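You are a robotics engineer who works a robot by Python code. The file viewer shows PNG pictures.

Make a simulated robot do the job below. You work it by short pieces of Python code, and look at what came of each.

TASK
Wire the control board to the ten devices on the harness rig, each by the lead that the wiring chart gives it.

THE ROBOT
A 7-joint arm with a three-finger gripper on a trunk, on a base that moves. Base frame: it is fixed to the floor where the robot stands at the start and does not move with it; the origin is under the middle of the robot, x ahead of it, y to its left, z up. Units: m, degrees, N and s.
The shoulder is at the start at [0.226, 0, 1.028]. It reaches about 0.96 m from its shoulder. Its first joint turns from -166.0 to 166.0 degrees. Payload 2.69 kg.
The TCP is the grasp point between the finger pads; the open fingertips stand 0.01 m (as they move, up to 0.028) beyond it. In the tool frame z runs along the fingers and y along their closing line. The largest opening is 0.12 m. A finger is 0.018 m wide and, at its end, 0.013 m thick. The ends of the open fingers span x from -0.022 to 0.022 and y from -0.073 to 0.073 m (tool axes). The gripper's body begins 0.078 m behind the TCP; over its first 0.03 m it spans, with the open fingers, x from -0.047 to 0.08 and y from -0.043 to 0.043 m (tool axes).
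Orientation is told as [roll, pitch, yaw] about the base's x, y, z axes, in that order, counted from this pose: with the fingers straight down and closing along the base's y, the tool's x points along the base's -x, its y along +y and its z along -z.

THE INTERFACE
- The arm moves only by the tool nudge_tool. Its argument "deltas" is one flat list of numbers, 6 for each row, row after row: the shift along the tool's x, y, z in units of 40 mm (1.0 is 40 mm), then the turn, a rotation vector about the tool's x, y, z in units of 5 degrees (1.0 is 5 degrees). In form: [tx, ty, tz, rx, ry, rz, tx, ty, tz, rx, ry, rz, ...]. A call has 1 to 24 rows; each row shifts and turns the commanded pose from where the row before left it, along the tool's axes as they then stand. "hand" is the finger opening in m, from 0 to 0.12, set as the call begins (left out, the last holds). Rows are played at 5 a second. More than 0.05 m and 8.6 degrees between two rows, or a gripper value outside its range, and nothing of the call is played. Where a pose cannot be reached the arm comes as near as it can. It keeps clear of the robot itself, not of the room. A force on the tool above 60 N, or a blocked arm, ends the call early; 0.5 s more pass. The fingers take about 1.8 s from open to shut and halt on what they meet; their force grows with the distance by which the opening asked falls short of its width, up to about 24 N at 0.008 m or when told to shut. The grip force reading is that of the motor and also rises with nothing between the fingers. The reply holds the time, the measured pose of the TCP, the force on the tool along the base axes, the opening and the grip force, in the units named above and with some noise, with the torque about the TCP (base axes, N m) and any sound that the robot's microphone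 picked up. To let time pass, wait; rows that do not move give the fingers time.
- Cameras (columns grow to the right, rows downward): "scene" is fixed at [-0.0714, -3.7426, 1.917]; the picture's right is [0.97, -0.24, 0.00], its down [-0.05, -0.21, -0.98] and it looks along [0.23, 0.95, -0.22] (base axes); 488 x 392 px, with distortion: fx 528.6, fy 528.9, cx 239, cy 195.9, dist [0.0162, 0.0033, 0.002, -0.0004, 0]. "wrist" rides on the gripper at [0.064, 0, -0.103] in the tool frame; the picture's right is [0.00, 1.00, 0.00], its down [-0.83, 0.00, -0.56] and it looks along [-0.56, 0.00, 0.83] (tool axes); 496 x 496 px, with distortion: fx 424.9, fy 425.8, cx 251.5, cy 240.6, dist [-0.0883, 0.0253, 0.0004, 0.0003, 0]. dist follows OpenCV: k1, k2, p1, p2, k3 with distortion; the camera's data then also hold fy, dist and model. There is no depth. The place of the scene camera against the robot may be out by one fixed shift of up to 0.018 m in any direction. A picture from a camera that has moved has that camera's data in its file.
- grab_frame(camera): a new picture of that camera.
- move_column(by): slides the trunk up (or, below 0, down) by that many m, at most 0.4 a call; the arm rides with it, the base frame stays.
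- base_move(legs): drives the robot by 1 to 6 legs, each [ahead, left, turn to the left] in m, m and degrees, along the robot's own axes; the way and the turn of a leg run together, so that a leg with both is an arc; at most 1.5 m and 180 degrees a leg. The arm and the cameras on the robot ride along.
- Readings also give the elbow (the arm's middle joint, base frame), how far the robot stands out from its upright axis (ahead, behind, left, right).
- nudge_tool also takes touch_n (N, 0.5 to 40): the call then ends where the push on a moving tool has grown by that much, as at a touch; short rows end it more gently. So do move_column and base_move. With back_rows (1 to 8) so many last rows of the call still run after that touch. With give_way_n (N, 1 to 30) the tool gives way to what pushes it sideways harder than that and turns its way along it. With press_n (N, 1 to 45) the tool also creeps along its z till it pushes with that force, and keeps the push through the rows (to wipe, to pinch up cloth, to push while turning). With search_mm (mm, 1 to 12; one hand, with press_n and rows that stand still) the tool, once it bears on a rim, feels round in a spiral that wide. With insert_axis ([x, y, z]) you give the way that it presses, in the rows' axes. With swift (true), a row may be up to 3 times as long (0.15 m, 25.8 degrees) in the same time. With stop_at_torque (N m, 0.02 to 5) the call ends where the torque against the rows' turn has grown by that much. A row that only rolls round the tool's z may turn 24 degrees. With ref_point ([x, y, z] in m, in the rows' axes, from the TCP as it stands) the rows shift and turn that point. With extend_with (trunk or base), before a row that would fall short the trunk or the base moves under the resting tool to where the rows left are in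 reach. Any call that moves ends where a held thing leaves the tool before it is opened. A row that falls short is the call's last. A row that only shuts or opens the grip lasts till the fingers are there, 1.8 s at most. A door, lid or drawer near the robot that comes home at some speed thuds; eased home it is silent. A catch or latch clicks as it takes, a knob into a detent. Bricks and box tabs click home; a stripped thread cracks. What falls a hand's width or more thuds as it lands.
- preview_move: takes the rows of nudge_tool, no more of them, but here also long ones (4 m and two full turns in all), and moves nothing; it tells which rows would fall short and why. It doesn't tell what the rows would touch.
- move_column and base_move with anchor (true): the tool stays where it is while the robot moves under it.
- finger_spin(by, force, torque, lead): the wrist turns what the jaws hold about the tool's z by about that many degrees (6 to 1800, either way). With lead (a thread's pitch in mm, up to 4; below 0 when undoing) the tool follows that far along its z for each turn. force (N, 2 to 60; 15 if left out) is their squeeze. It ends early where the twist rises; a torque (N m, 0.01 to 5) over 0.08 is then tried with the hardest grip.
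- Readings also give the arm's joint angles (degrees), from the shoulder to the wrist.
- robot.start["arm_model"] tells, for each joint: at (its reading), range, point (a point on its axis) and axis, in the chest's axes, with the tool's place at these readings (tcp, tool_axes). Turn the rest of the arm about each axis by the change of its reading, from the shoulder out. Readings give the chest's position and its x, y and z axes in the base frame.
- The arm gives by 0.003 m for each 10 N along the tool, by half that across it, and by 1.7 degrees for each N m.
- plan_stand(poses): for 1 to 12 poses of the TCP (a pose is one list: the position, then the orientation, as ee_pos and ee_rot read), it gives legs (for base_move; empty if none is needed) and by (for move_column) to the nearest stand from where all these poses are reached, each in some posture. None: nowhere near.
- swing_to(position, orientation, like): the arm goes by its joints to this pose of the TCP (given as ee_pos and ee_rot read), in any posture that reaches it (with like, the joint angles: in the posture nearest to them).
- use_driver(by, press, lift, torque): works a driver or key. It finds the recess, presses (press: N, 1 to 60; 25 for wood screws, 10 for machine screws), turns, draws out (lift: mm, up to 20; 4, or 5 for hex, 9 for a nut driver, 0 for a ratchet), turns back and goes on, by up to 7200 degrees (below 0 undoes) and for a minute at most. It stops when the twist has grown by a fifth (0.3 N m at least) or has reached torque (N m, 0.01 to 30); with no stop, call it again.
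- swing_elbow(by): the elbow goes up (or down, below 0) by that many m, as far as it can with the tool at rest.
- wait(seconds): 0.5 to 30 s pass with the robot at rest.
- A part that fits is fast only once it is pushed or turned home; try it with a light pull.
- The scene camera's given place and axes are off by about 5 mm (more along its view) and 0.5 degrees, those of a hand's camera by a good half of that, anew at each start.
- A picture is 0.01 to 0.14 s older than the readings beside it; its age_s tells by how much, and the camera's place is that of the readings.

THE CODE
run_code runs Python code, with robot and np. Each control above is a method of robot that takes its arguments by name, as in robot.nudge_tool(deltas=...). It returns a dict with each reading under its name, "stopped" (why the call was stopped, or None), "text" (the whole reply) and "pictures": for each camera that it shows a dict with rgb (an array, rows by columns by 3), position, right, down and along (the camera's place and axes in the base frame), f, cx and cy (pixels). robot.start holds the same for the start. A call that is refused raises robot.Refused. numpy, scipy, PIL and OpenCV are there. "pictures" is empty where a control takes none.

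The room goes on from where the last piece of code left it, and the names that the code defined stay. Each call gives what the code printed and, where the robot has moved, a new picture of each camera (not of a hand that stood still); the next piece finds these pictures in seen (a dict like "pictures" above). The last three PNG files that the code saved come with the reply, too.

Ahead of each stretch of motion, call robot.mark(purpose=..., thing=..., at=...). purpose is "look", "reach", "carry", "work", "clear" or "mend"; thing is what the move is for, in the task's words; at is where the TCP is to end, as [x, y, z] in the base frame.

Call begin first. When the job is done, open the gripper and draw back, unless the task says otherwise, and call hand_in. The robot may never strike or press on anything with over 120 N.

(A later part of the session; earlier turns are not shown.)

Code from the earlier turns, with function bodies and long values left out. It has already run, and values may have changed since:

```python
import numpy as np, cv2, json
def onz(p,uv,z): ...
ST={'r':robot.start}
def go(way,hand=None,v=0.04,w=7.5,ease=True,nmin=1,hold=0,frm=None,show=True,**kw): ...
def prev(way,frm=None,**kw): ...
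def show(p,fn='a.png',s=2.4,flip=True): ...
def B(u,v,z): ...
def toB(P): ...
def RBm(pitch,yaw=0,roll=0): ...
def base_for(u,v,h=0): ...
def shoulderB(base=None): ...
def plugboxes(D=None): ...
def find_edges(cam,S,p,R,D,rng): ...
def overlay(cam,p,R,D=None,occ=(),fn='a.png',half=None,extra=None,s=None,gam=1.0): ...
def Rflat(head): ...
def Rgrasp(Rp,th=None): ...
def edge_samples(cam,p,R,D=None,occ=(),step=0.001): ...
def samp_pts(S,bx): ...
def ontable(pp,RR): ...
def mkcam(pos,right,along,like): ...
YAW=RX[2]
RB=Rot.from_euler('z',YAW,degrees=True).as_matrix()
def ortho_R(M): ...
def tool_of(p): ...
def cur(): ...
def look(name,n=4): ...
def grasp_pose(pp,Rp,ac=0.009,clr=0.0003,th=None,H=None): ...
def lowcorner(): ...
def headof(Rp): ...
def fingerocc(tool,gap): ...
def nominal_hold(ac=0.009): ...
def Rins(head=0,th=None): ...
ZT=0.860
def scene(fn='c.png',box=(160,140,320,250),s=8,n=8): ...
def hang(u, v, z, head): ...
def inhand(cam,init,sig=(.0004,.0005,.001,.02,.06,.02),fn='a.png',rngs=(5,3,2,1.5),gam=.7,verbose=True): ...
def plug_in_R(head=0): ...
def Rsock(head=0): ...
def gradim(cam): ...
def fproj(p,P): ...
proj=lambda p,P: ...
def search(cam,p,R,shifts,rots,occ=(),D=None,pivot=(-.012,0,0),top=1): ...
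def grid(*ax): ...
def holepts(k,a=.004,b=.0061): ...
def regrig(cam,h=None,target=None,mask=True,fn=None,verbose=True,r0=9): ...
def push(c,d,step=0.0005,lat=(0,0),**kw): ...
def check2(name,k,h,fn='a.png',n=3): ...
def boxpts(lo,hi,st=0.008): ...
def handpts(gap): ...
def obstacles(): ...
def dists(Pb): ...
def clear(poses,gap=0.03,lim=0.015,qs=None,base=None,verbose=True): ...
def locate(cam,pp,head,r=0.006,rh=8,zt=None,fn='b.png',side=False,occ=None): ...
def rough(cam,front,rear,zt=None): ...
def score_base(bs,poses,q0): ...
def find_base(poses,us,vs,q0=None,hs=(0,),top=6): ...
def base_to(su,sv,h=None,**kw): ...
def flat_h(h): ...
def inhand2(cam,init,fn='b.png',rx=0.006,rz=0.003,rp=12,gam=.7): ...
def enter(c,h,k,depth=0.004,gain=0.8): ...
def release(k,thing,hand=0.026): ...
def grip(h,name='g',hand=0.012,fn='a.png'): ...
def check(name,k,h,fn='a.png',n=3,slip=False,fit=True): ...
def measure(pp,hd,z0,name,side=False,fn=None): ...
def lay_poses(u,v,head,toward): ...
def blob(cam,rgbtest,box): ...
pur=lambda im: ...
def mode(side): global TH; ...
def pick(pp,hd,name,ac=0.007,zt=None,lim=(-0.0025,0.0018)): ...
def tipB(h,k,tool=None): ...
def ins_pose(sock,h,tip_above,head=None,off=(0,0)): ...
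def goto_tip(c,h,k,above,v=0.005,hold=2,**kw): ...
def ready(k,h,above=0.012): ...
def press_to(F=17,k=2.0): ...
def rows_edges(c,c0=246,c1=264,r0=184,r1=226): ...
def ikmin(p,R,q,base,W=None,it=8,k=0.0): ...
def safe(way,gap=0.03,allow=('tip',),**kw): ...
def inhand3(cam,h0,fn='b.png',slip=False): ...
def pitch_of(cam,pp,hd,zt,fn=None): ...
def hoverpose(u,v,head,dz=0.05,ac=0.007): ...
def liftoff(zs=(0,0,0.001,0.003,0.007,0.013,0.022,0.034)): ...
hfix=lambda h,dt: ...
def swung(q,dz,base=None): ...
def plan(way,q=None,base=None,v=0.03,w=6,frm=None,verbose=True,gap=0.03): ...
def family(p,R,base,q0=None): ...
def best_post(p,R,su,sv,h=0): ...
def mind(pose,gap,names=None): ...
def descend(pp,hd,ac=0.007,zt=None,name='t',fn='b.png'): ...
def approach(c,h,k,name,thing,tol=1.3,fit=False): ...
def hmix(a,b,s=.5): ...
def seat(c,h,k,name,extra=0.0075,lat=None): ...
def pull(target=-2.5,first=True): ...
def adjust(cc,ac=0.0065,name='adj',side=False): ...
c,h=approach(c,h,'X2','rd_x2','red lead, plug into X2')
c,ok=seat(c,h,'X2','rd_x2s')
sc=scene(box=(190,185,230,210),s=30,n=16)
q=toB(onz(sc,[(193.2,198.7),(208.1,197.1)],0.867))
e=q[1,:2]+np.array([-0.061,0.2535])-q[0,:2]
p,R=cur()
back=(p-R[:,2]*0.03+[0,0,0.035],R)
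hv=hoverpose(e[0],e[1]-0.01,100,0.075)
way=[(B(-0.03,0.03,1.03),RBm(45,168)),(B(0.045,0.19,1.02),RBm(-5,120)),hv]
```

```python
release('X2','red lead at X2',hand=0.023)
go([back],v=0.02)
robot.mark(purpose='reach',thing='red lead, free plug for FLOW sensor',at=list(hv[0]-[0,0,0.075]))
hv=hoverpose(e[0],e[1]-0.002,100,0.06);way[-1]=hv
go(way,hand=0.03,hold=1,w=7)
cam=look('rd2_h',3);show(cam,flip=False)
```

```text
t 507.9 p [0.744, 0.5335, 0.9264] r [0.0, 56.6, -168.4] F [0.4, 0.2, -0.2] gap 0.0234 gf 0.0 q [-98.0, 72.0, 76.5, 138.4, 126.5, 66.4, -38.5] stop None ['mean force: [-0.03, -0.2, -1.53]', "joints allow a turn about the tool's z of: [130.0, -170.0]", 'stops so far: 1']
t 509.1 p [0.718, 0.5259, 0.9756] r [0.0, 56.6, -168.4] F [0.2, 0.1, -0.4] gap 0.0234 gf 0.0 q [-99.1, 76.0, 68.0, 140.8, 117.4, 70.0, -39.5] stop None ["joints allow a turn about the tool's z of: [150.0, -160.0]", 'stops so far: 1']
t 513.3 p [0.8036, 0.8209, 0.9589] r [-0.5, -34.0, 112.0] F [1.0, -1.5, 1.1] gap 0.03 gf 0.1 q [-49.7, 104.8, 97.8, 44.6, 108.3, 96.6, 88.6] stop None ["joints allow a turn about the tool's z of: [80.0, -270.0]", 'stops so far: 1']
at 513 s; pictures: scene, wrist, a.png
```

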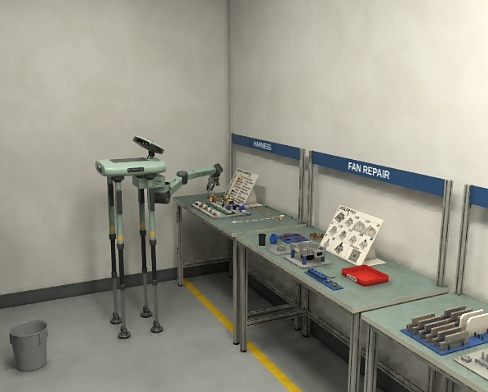

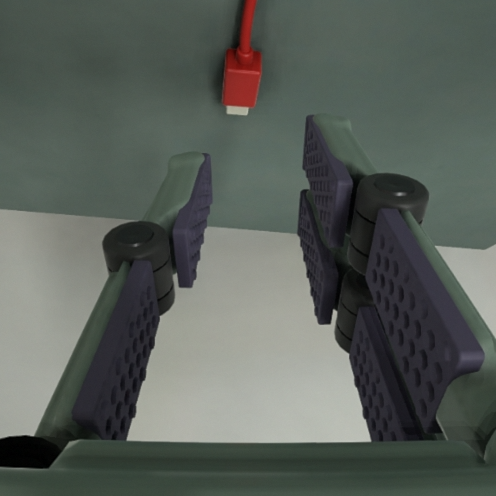

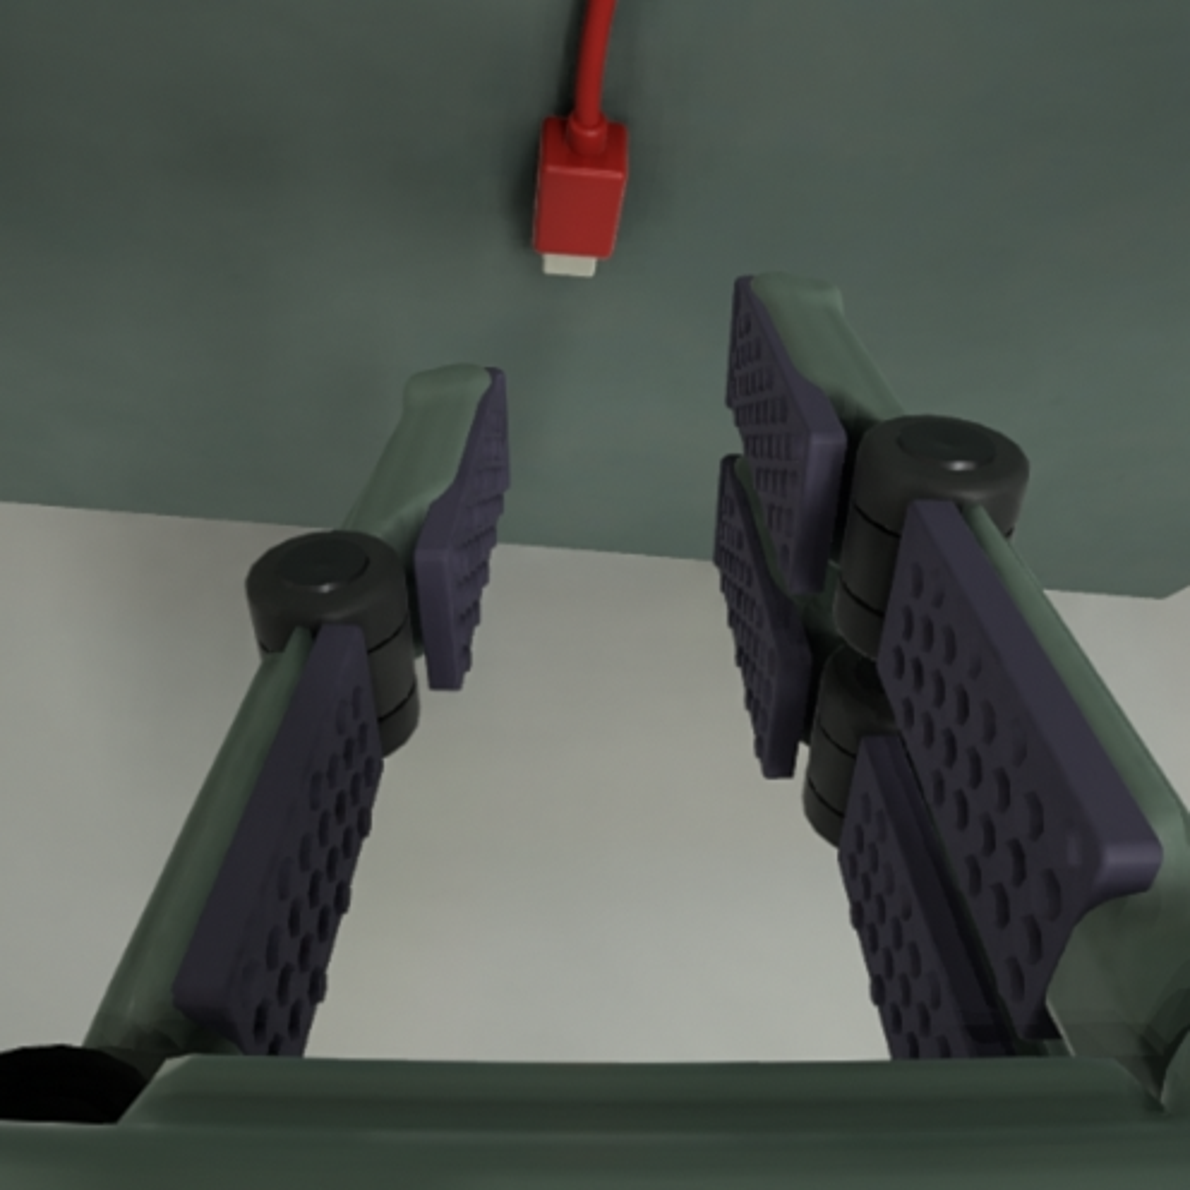

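```python
TH=33.5
pp,hd=rough(cam,(239,106),(243,70));pp,hd=locate(cam,pp,hd,r=.005,rh=8,fn=None);pitch_of(cam,pp,hd,ZT)
HOLD=pick(pp,hd,'rd2',ac=0.0071,lim=(-0.0013,0.0008))
if HOLD is not None:
    robot.mark(purpose='carry',thing='red lead, plug for FLOW sensor',at=list(ins_pose('FLOW',HOLD,0.012)[0]))
    liftoff();cam=look('rd2_lift',2);h2=inhand3(cam,HOLD,fn='c.png')
```

```text
search score 0.616 [-2.1211 -0.476   0.    ] (0, 0, np.float64(-2.0))
fit n 111 rms 0.36 d [ 0.14 -0.    0.02] [-0.  -0.  -0.6] sd [0.16 0.05 0.1 ] [0.1 0.1 0.3] {}
plug at [0.0878 0.2845 0.8666] heading 92.2
search score 0.615 [ 0.2  -0.01  0.  ] (0, np.float64(-1.0), 0)
fit n 111 rms 0.36 d [-0.03  0.01  0.13] [-0.1  0.6  0. ] sd [0.16 0.05 0.14] [0.2 0.4 0.3] {}
tail up -0.4
t 514.8 p [0.7974, 0.8525, 0.916] r [0.2, -33.8, 103.6] F [0.3, -0.2, -0.8] gap 0.03 gf 0.1 q [-53.7, 101.7, 98.6, 47.3, 109.3, 88.9, 95.0] stop None ["joints allow a turn about the tool's z of: [70.0, -280.0]", 'stops so far: 1']
search score 0.581 [-2.1969  0.6062  0.    ] (0, 0, np.float64(1.0))
fit n 110 rms 0.36 d [-0.06 -0.07  0.02] [ 0.  -0.   0.1] sd [0.16 0.04 0.1 ] [0.1 0.1 0.3] {}
plug at [0.0871 0.2822 0.8666] heading 93.2
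t 517.3 p [0.7988, 0.8482, 0.896] r [-0.2, -33.4, 104.7] F [-0.7, 0.0, 0.5] gap 0.03 gf 0.1 q [-54.1, 100.3, 99.1, 48.7, 109.5, 88.3, 92.5] stop stopped in row 10: the force on the tool changed by as much as was asked; the commanded pose now lies on the row's line, as far along as the tool got ["joints allow a turn about the tool's z of: [80.0, -270.0]", 'stops so far: 1', "stopped in row 10: the force on the tool changed by as much as was asked; the commanded pose now lies on the row's line, as far along as the tool got"]
corner [0.0748 0.2517 0.8603]
search score 0.586 [-0.7 -0.4  0. ] (0, 0, np.float64(0.5))
fit n 108 rms 0.33 d [ 0.04 -0.01  0.04] [-0. -0. -0.] sd [0.2  0.04 0.09] [0.1 0.1 0.2] {}
plug at [0.0875 0.2816 0.8666] heading 93.7
finger corner a,lat,h [ 5.6 -0.6  7.4]
t 518.1 p [0.7974, 0.8505, 0.8963] r [-0.3, -33.4, 104.7] F [0.1, -1.4, 0.7] gap 0.03 gf 0.0 q [-54.1, 100.3, 99.1, 48.5, 109.5, 88.1, 92.7] stop None ["joints allow a turn about the tool's z of: [80.0, -270.0]", 'stops so far: 1']
search score 0.569 [-0.1 -0.7  0. ] (0, 0, np.float64(0.5))
fit n 108 rms 0.35 d [ 0.2  -0.07  0.03] [-0.  -0.  -0.1] sd [0.2  0.04 0.1 ] [0.1 0.1 0.2] {}
plug at [0.0878 0.2824 0.8659] heading 93.6
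finger corner a,lat,h [ 7.5 -0.4  7.6]
t 519.2 p [0.7974, 0.8505, 0.8962] r [-0.3, -33.4, 104.7] F [0.2, -0.1, 0.0] gap 0.0161 gf 9.2 q [-54.1, 100.3, 99.1, 48.5, 109.5, 88.1, 92.7] stop None ['mean force: [0.13, 0.25, -0.13]', "joints allow a turn about the tool's z of: [80.0, -270.0]", 'stops so far: 1']
search score 0.510 [ 0.  0. -0.] (0, np.float64(-1.0), 0)
in hand [-4.36 -0.04 37.84] tip [-12.6   -0.04  43.14] turn [-0.  -0.8  0.1] finger corner a,h [7.4 7.6] W 15.76
t 521.2 p [0.7971, 0.8511, 0.9307] r [-0.3, -33.3, 104.7] F [0.2, 0.7, -0.2] gap 0.0161 gf 9.2 q [-53.4, 102.8, 98.2, 46.5, 108.2, 89.9, 95.1] stop None ["joints allow a turn about the tool's z of: [70.0, -270.0]", 'stops so far: 1']
search score 0.519 [ 0.  0. -0.] (0, np.float64(0.0), 0)
in hand [-4.36 -0.01 37.88] tip [-12.58  -0.02  43.21] turn [-0.  -0.6  0.1] finger corner a,h [7.4 7.6] W 15.61
at 521 s; pictures: scene, wrist, b.png, a.png, c.png
```

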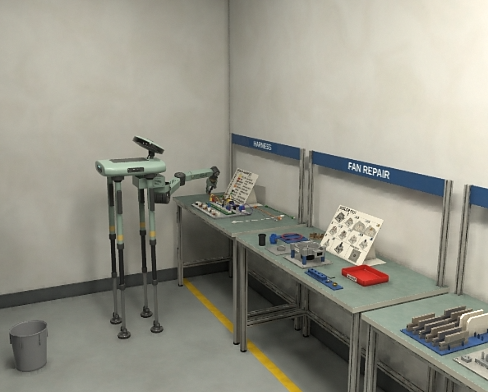

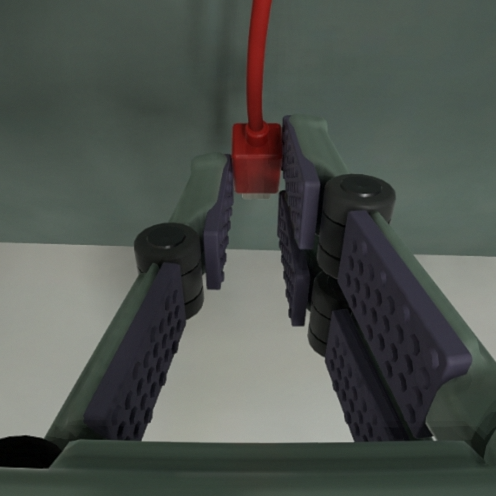

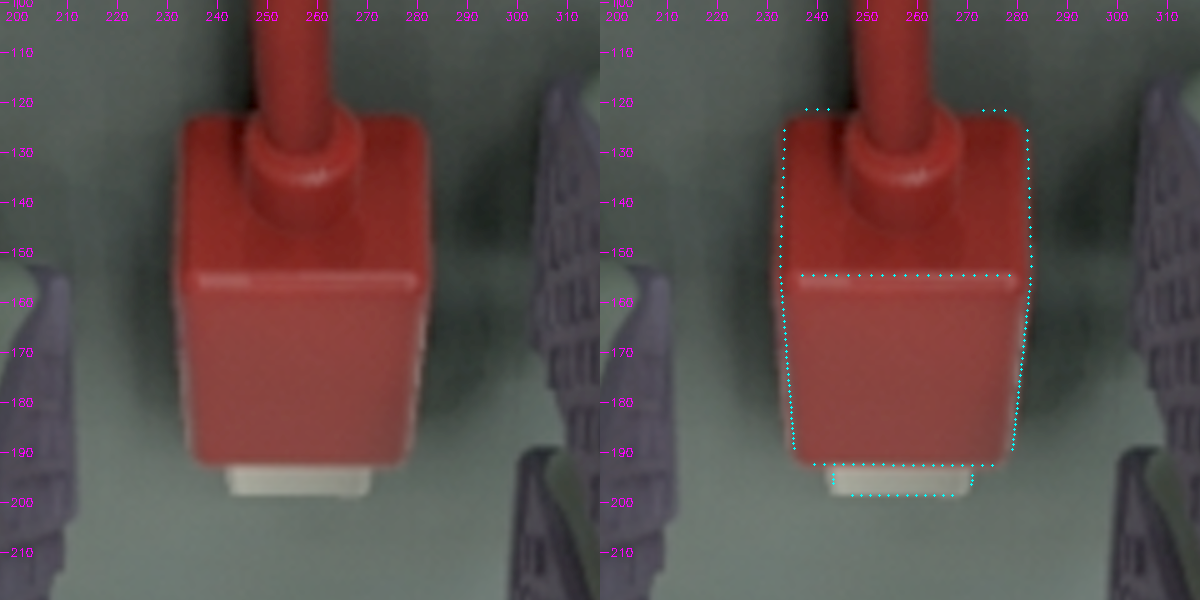

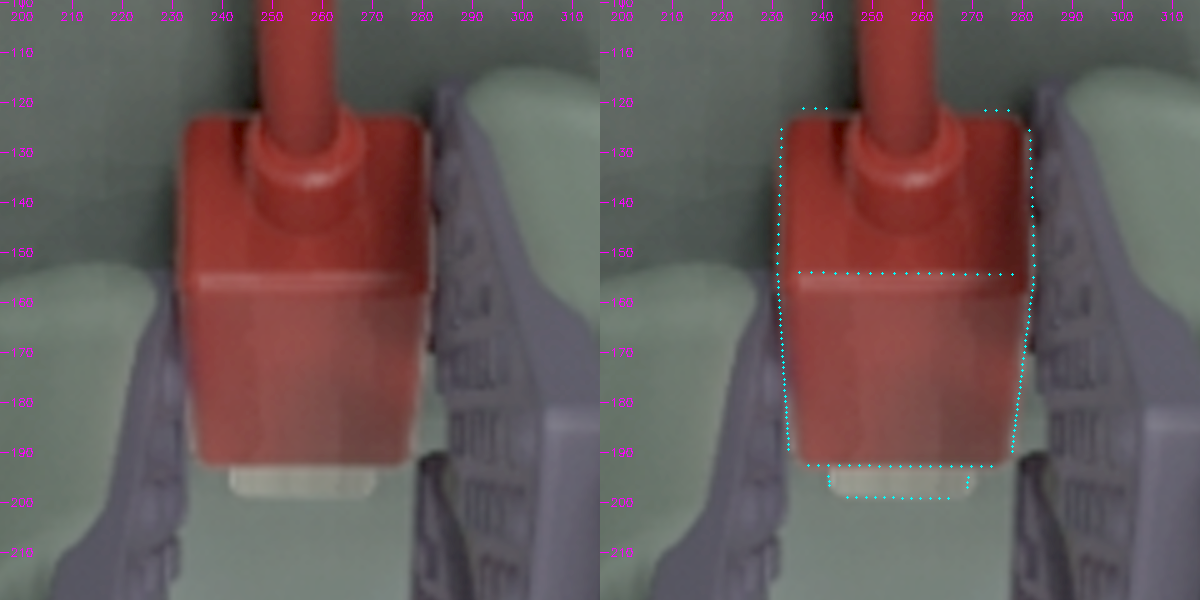

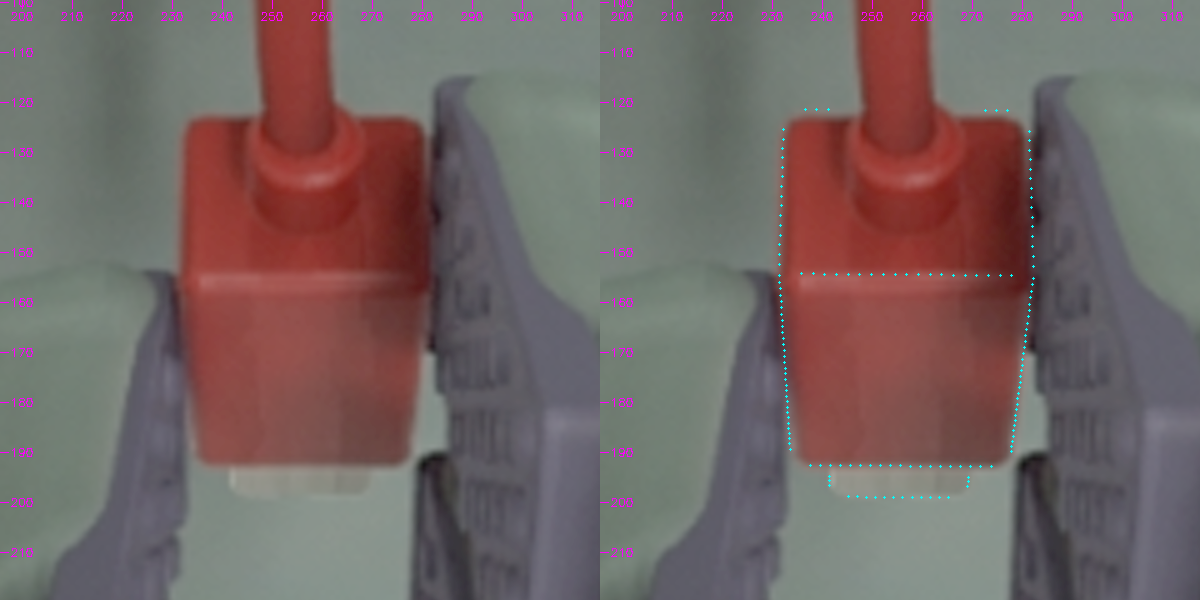

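```python
TH=34;HOLD=h2;p,R=cur()
wayA=[(p+RB@[0,-0.015,0.03],R),(B(0.06,0.19,1.02),RBm(-3,112)),(B(-0.03,0.11,1.08),RBm(45,160))]
res=plan(wayA,gap=.016);qA=ST['qplan']
su,sv=-0.53,-0.40;b=base_for(su,sv,ST['r']['robot x, y, heading'][2]-YAW);sh=shoulderB()
pA=(wayA[-1][0]+RB@[su-sh[0],sv-sh[1],0],wayA[-1][1]);rd=ready('FLOW',HOLD)
wayB=[(B(-0.125,-0.11,1.03),RBm(55,178))]+rd
res2=plan(wayB,q=qA,base=b,frm=pA,gap=.016);print(toB(pA[0]))
if not res and not res2 and prev(wayA).startswith('every'):
    go(wayA,v=0.028,w=6)
    base_to(su,sv)
    if safe(wayB[:-1],gap=.016):
        go(wayB[:-1],v=0.025,w=6,hold=1)
        cam=look('rd_fa',2);show(cam,'b.png',flip=False);sc=scene(box=(185,180,245,220),s=20)
        c,h=check('rd_fb','FLOW',HOLD)
```

```text
plan: err 0.000 margin 7 elbow z 1.05 elbow by body z 1.13 [-94.  91.  58.  95.  74.  79.  15.] rows 20 near {}
plan: err 0.000 margin 13 elbow z 0.93 elbow by body z 1.05 [-119.   72.   73.  134.  104.   58.  -13.] rows 8 near {}
[-0.0609 -0.0775  1.08  ]
t 525.7 p [0.712, 0.681, 1.0805] r [0.2, 44.9, 171.9] F [0.4, 0.1, 0.2] gap 0.0161 gf 9.4 q [-93.7, 91.1, 57.1, 95.4, 73.6, 79.1, 13.6] stop None ["joints allow a turn about the tool's z of: [160.0, -190.0]", 'stops so far: 1']
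t 527.8 p [0.7183, 0.497, 1.0803] r [0.2, 44.9, 171.9] F [0.8, 0.4, -0.9] gap 0.0161 gf 9.6 q [-93.7, 91.1, 57.1, 95.4, 73.6, 79.1, 13.7] stop None ['stops so far: 1']
shoulder [-0.5293 -0.3944  1.028 ]
plan: err 0.000 margin 13 elbow z 0.94 elbow by body z 1.05 [-117.   74.   69.  134.  101.   60.  -16.] rows 7 near {}
t 529.9 p [0.6501, 0.435, 0.9723] r [0.4, 56.9, -168.2] F [-0.1, 0.6, 0.1] gap 0.0161 gf 9.8 q [-117.0, 74.2, 68.3, 134.5, 101.0, 61.4, -15.8] stop None ["joints allow a turn about the tool's z of: [100.0, -160.0]", 'stops so far: 1']
search score 0.580 [0.   0.   0.45] (0, np.float64(2.0), 0)
in hand [-4.39  0.03 37.83] tip [-12.42   0.04  43.43] turn [-0.   0.9  0. ] finger corner a,h [7.4 7. ] W 15.37
reg {'X6': 40, 'X5': 40, 'X4': 40, 'FLOW': 31, 'PRESS': 40} rms 0.18 shift [-1.59 -0.57 -2.32] [ 0.01 -0.01  0.06]
tip rel socket mm [-3.52 -3.   39.07] tilt [-0.2 -1.8 -0.2]
at 530 s; pictures: scene, wrist, b.png, c.png, a.png
```

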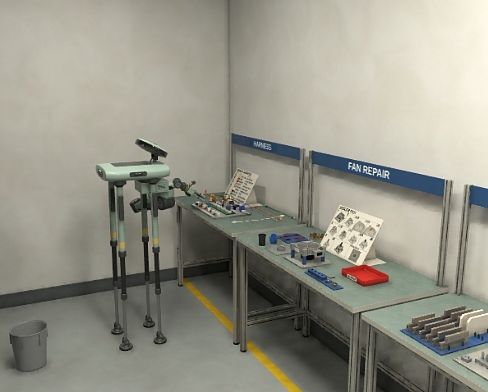

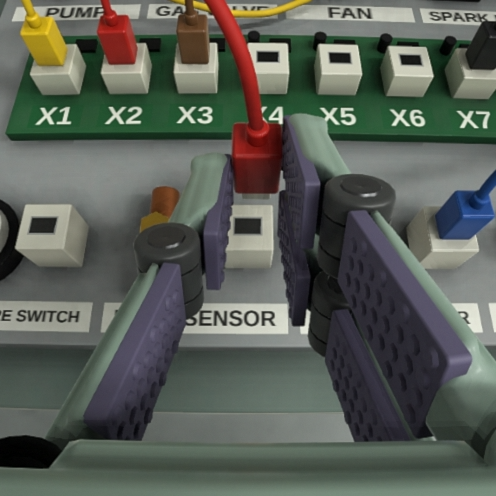

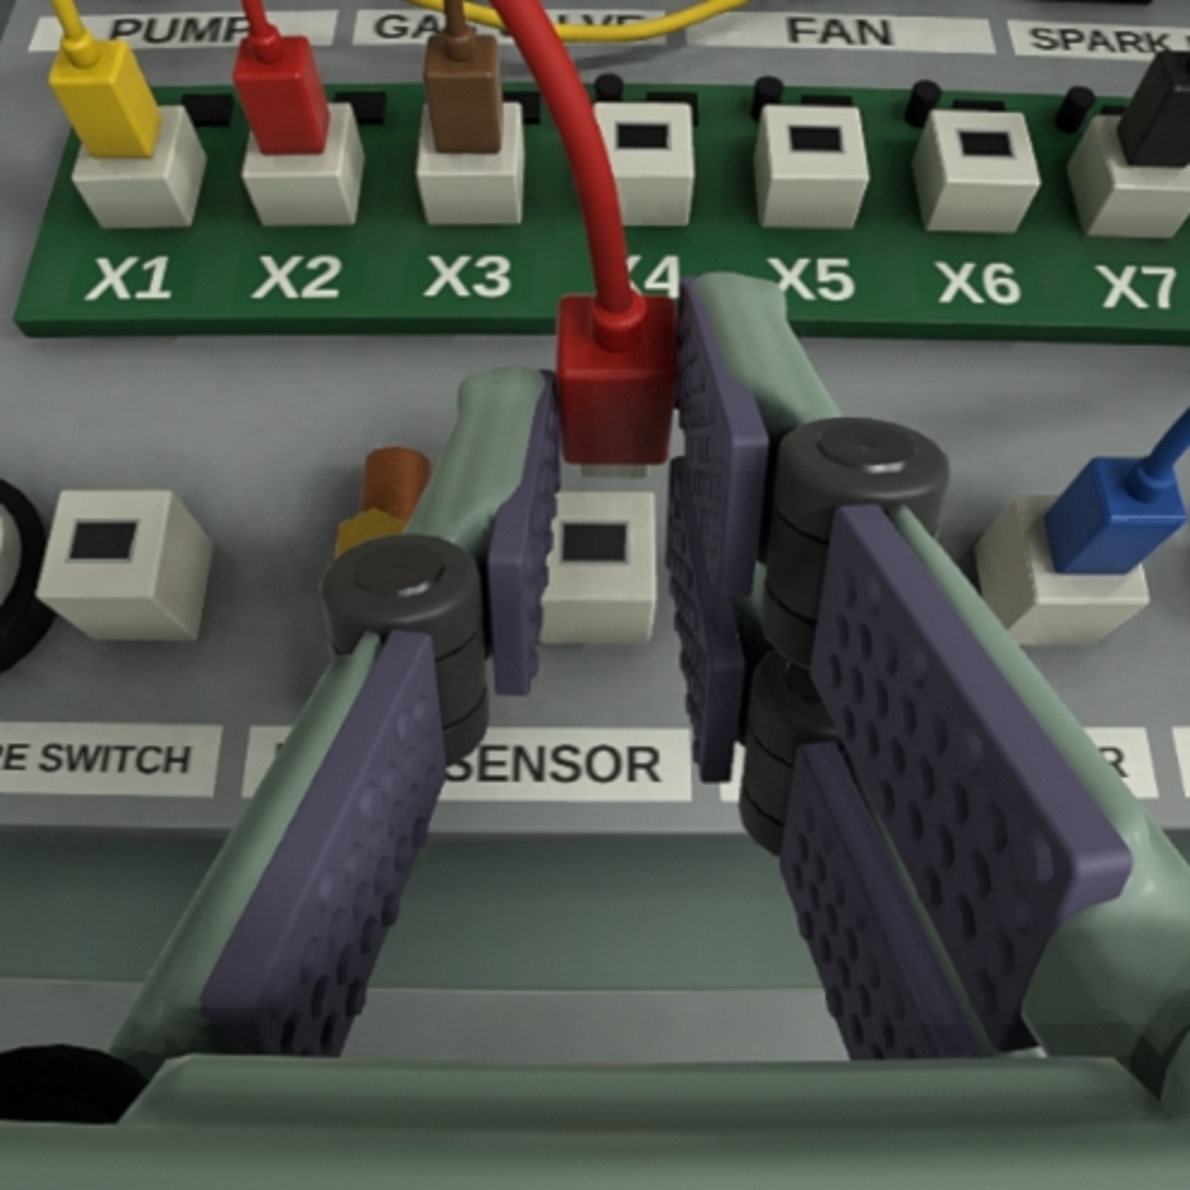

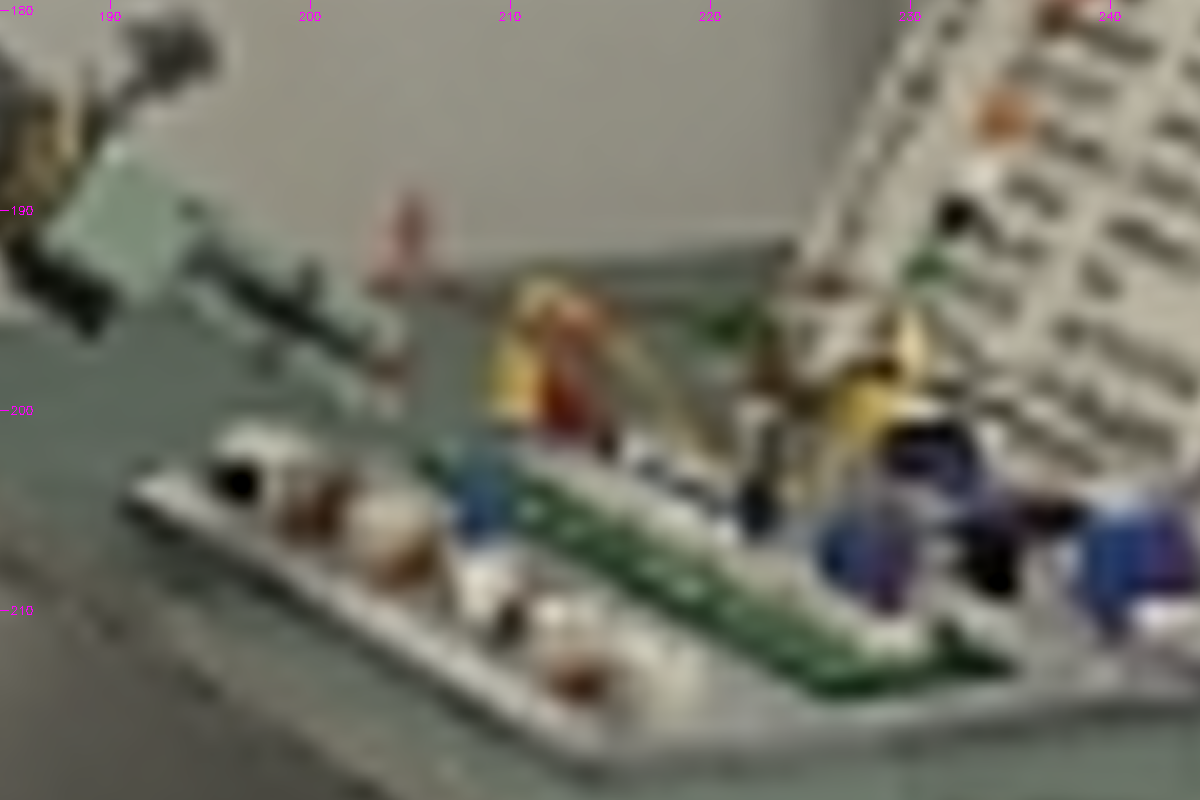

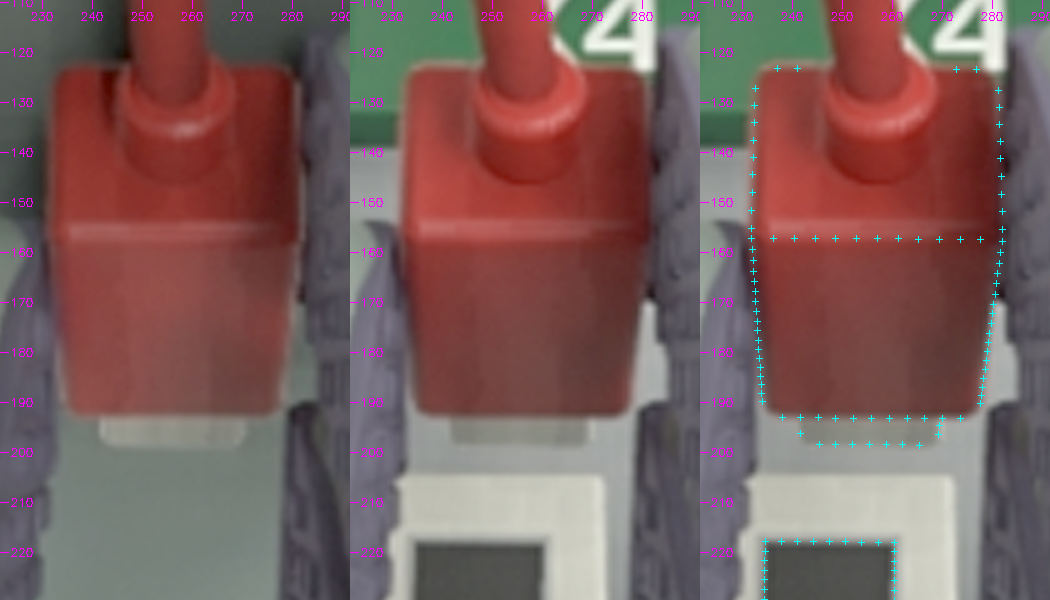

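```python
h=hmix(HOLD,h,.6)
goto_tip(c,h,'FLOW',0.010,v=0.012,hold=2)
c,_=check('rd_fc','FLOW',h,fit=False)
c,h=approach(c,h,'FLOW','rd_f','red lead, plug into FLOW sensor')
```

```text
t 531.2 p [0.6534, 0.443, 0.9438] r [-0.2, 56.1, -168.3] F [0.7, -0.1, 0.2] gap 0.0161 gf 9.1 q [-117.5, 72.0, 72.3, 134.3, 104.7, 60.4, -14.6] stop None ['mean force: [-0.55, 0.04, -0.53]', "joints allow a turn about the tool's z of: [90.0, -170.0]", 'stops so far: 1']
reg {'X6': 40, 'X5': 40, 'X4': 40, 'FLOW': 23, 'PRESS': 40} rms 0.18 shift [-1.87 -1.23 -1.23] [ 0.01 -0.07  0.09]
tip rel socket mm [ 0.5   2.2  10.47] tilt [ 0.2 -0.2  0.2]
t 532.1 p [0.654, 0.4388, 0.9377] r [-0.4, 55.6, -168.7] F [0.6, 0.1, 0.4] gap 0.0161 gf 9.6 q [-117.6, 71.7, 73.3, 134.8, 105.8, 60.5, -15.0] stop None ['mean force: [-0.05, 0.04, -0.19]', "joints allow a turn about the tool's z of: [80.0, -170.0]", 'stops so far: 1']
reg {'X6': 28, 'X5': 23, 'X4': 20, 'FLOW': 19, 'PRESS': 25} rms 0.17 shift [-1.63 -0.21 -1.14] [-0.19  0.02  0.06]
tip rel socket mm [ 0.48 -0.66  3.32] tilt [0.3 0.3 0.2]
t 534.3 p [0.6537, 0.4386, 0.9344] r [-0.5, 55.7, -168.8] F [0.9, 0.4, 0.6] gap 0.0161 gf 9.4 q [-117.8, 71.3, 73.8, 134.9, 106.3, 60.3, -14.8] stop stopped in row 9: the force on the tool changed by as much as was asked; the commanded pose now lies on the row's line, as far along as the tool got ["joints allow a turn about the tool's z of: [70.0, -170.0]", 'stops so far: 1', "stopped in row 9: the force on the tool changed by as much as was asked; the commanded pose now lies on the row's line, as far along as the tool got"]
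reg {'X6': 18, 'X5': 13, 'X4': 4, 'FLOW': 14, 'PRESS': 21} rms 0.22 shift [-0.74  0.36 -0.99] [-0.21  0.11  0.02]
tip rel socket mm [ 0.34 -0.5   0.22] tilt [0.2 0.3 0.2]
at 534 s; pictures: scene, wrist, b.png, a.png
```

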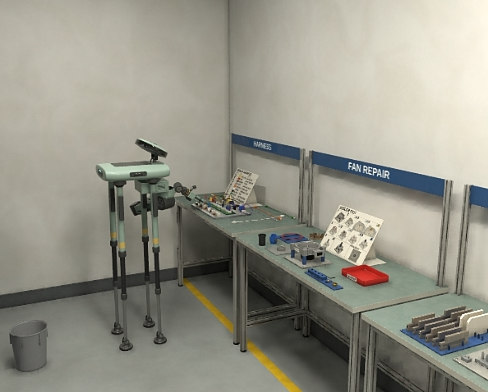

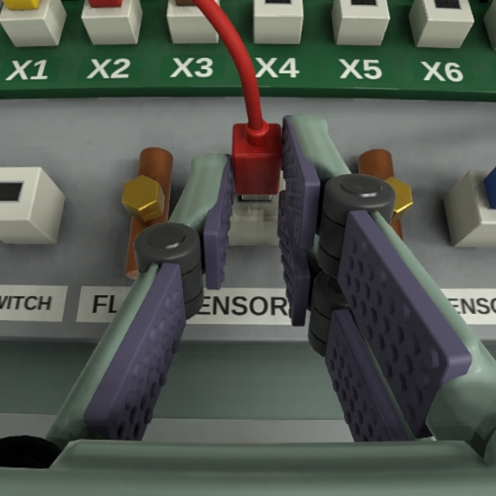

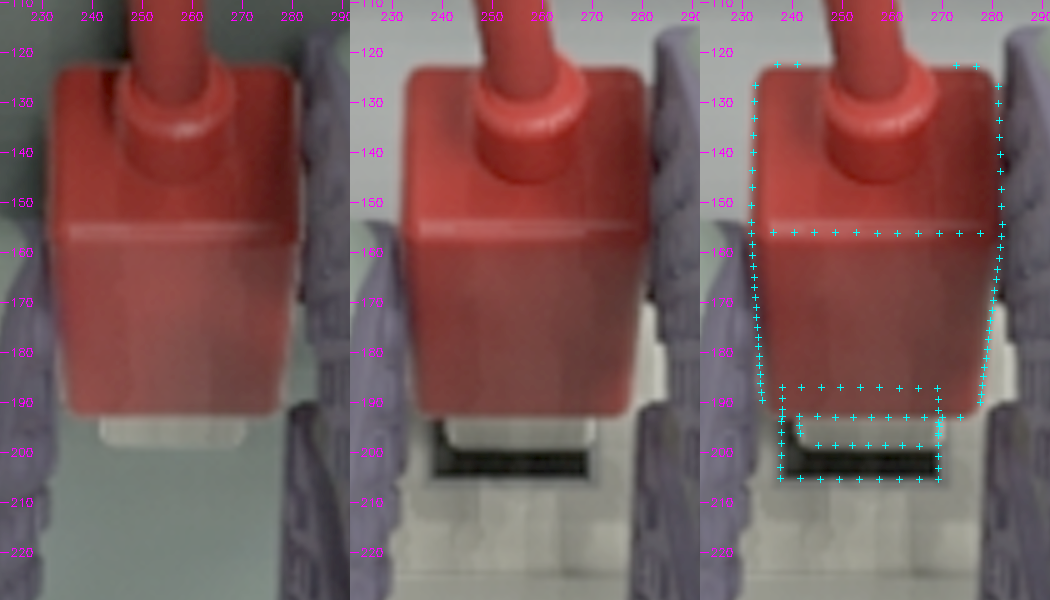

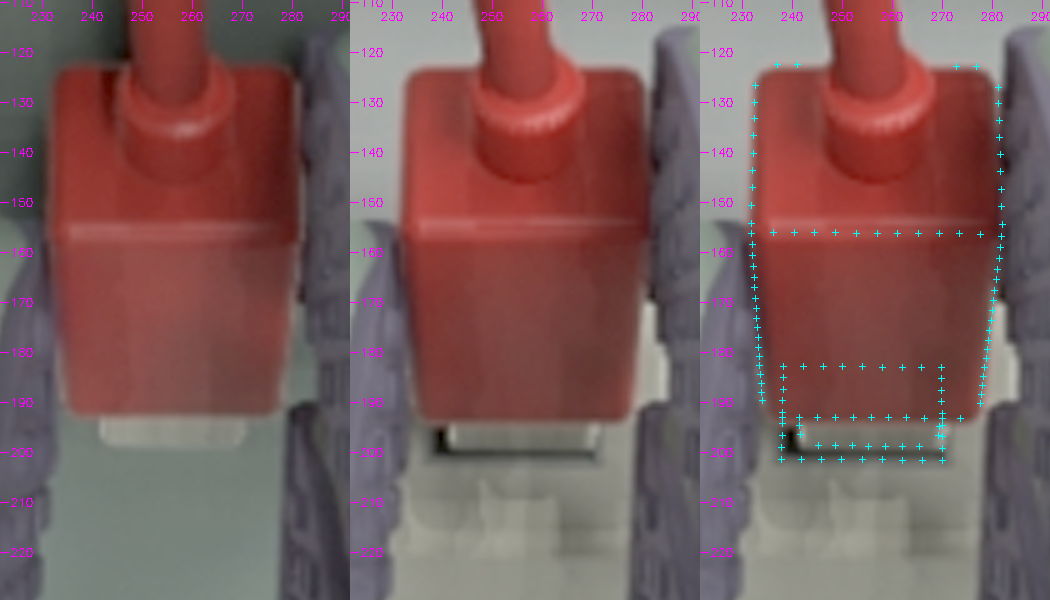

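```python
c,ok=seat(c,h,'FLOW','rd_fs',lat=(-0.0002,0.0009))
```

```text
t 537.9 p [0.6517, 0.4404, 0.9242] r [-0.5, 57.0, -168.9] F [1.6, -2.1, 16.8] gap 0.0161 gf 23.9 q [-119.3, 69.4, 75.7, 135.2, 107.7, 58.7, -13.1] stop None ["joints allow a turn about the tool's z of: [50.0, -170.0]", 'heard: snap', 'stops so far: 1']
sank 10.7 mm
 up 8.1 mm -> 1.0 N []
 up 2.0 mm -> -2.3 N []
pull: rose 0.8 mm holds True
snapped True holds True
at 540 s; pictures: scene, wrist, a.png
```

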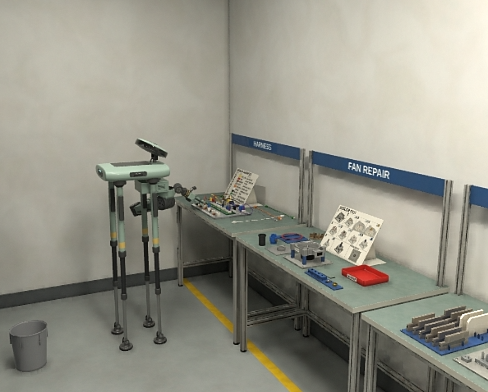

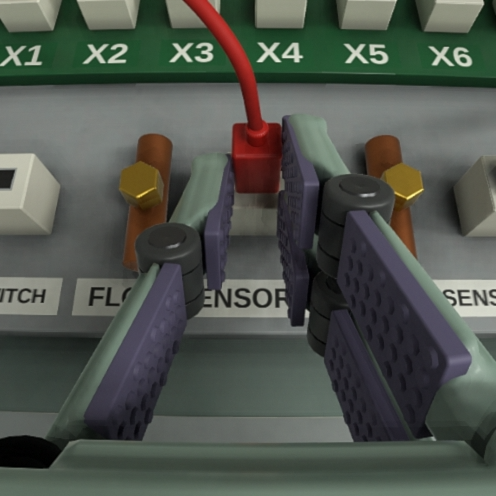

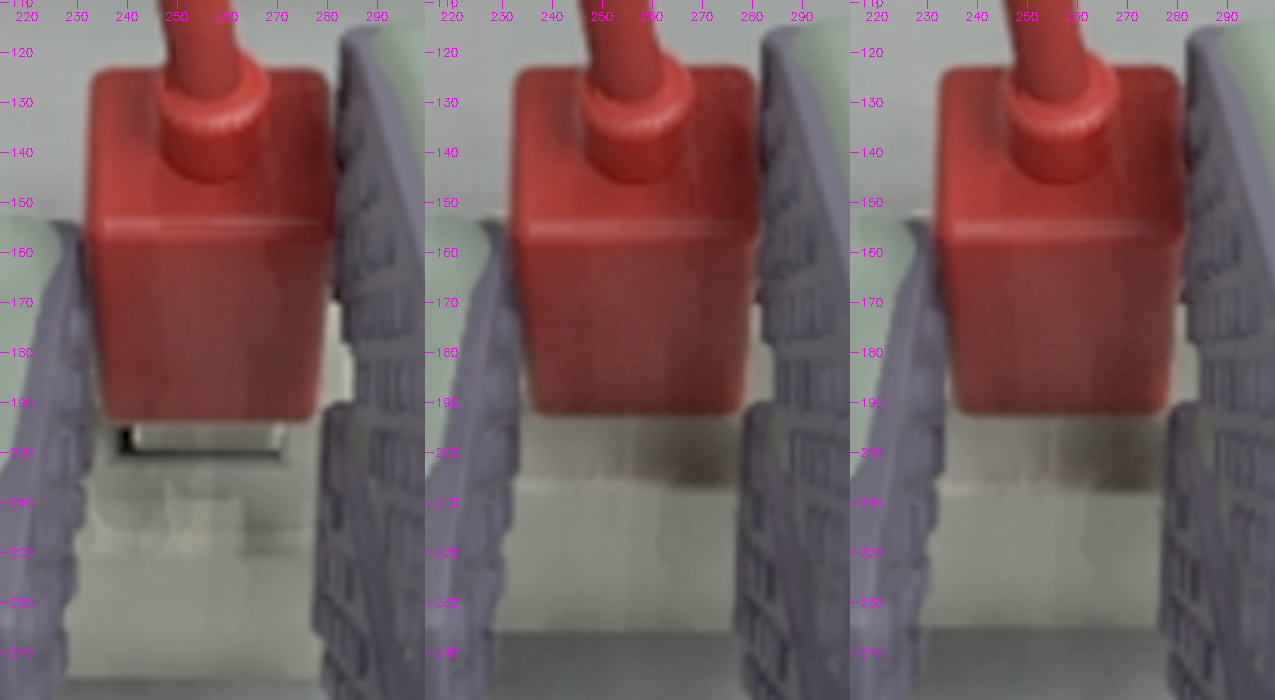

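```python
p,R=cur();back=(p-R[:,2]*0.03+np.array([0,0,0.035]),R)
release('FLOW','red lead at FLOW sensor',hand=0.024)
r=go([back],v=0.02)
print(r['text'][:600])
import inspect
names=[n for n,v in globals().items() if callable(v) and getattr(v,'__module__',None) in (None,'__main__') and hasattr(v,'__code__')]
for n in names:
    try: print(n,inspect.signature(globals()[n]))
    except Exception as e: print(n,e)
```

```text
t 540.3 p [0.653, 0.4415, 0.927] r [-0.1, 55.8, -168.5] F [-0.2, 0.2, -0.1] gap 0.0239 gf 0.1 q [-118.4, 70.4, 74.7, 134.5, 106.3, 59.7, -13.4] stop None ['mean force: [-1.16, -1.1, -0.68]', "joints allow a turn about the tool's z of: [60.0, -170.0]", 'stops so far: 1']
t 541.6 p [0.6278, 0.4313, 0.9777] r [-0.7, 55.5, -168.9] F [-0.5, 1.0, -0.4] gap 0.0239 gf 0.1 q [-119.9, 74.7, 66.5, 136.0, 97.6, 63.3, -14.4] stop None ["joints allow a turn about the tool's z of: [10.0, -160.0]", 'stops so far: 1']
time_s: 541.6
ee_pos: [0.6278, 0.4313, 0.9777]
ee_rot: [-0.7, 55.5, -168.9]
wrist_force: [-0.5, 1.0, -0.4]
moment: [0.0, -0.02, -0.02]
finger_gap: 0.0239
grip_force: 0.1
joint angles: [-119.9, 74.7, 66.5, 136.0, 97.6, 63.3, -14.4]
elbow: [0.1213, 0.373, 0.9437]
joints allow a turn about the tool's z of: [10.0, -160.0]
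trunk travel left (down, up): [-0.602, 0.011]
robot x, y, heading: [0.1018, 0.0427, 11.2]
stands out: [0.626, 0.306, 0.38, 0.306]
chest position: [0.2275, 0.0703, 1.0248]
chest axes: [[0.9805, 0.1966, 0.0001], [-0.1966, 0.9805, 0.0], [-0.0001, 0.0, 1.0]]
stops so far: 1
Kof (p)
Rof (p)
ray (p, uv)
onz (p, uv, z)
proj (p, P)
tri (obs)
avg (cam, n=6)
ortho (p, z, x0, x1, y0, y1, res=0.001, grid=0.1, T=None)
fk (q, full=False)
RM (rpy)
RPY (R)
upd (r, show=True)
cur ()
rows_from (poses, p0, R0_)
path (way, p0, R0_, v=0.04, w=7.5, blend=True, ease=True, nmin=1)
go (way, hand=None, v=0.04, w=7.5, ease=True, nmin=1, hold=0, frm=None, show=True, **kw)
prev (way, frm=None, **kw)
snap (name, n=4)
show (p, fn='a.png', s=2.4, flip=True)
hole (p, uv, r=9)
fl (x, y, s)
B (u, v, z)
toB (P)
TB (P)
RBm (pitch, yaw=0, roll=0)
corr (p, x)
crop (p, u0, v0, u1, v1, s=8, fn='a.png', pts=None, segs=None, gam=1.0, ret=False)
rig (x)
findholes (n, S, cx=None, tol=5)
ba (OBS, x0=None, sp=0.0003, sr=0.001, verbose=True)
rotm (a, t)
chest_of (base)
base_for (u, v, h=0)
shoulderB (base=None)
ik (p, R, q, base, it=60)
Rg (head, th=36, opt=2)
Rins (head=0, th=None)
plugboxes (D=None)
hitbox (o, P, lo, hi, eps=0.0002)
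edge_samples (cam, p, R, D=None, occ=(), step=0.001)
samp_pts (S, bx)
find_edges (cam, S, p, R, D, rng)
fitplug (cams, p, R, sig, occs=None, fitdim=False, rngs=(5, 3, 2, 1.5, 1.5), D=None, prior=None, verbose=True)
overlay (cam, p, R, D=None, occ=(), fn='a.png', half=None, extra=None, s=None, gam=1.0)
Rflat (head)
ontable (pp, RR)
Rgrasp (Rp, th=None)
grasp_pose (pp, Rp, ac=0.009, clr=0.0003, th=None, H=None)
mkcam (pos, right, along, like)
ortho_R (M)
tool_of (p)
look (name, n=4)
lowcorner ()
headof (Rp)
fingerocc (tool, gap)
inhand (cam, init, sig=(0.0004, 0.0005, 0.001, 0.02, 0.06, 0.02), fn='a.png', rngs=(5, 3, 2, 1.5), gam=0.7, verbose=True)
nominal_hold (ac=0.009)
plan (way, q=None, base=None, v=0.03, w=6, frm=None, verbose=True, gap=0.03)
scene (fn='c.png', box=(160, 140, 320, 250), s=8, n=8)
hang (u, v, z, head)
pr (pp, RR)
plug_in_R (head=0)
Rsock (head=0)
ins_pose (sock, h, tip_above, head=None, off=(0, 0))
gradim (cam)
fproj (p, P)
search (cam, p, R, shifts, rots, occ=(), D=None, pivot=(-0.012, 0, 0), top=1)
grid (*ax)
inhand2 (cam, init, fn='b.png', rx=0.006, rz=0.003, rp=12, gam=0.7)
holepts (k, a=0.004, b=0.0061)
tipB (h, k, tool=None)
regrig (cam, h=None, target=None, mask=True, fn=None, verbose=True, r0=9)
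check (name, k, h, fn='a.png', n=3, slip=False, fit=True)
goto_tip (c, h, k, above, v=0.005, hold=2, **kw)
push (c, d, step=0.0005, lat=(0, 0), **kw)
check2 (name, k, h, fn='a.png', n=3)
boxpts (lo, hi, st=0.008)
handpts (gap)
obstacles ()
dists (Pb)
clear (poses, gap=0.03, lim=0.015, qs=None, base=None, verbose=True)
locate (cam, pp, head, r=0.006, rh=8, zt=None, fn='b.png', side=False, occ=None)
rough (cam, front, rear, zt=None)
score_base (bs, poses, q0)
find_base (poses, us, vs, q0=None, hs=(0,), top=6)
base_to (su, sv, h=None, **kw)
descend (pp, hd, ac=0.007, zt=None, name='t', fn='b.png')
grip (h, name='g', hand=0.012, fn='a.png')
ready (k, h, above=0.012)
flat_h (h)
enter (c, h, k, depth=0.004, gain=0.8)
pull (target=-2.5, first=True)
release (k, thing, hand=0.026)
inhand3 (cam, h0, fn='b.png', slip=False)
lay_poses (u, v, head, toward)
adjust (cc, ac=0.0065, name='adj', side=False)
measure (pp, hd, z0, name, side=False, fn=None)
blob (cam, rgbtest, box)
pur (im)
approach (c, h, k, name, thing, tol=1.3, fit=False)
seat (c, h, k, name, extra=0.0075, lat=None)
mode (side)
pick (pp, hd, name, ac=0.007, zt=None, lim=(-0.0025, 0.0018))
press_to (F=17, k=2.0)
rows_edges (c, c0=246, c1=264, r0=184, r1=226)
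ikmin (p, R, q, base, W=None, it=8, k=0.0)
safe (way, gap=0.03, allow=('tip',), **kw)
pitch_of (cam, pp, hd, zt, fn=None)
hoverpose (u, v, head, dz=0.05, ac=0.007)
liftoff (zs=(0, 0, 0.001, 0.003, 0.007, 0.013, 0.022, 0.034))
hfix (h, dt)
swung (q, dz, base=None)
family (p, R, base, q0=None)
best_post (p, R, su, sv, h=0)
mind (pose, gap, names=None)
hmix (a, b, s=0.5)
at 542 s; pictures: scene, wrist
```

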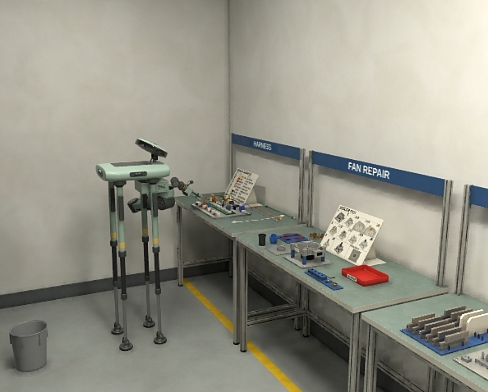

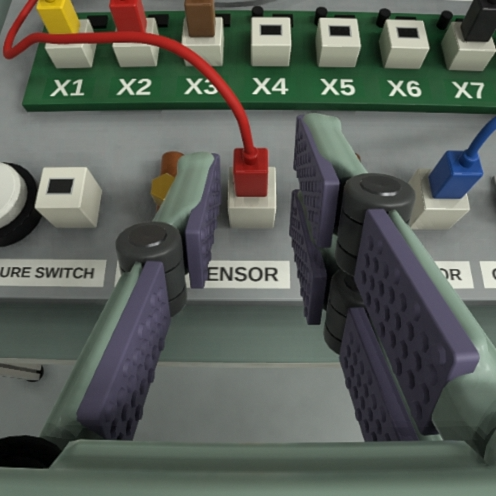

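```python
import inspect
scene(box=(180,160,310,250),s=9)
```

```text
at 542 s; pictures: c.png
```

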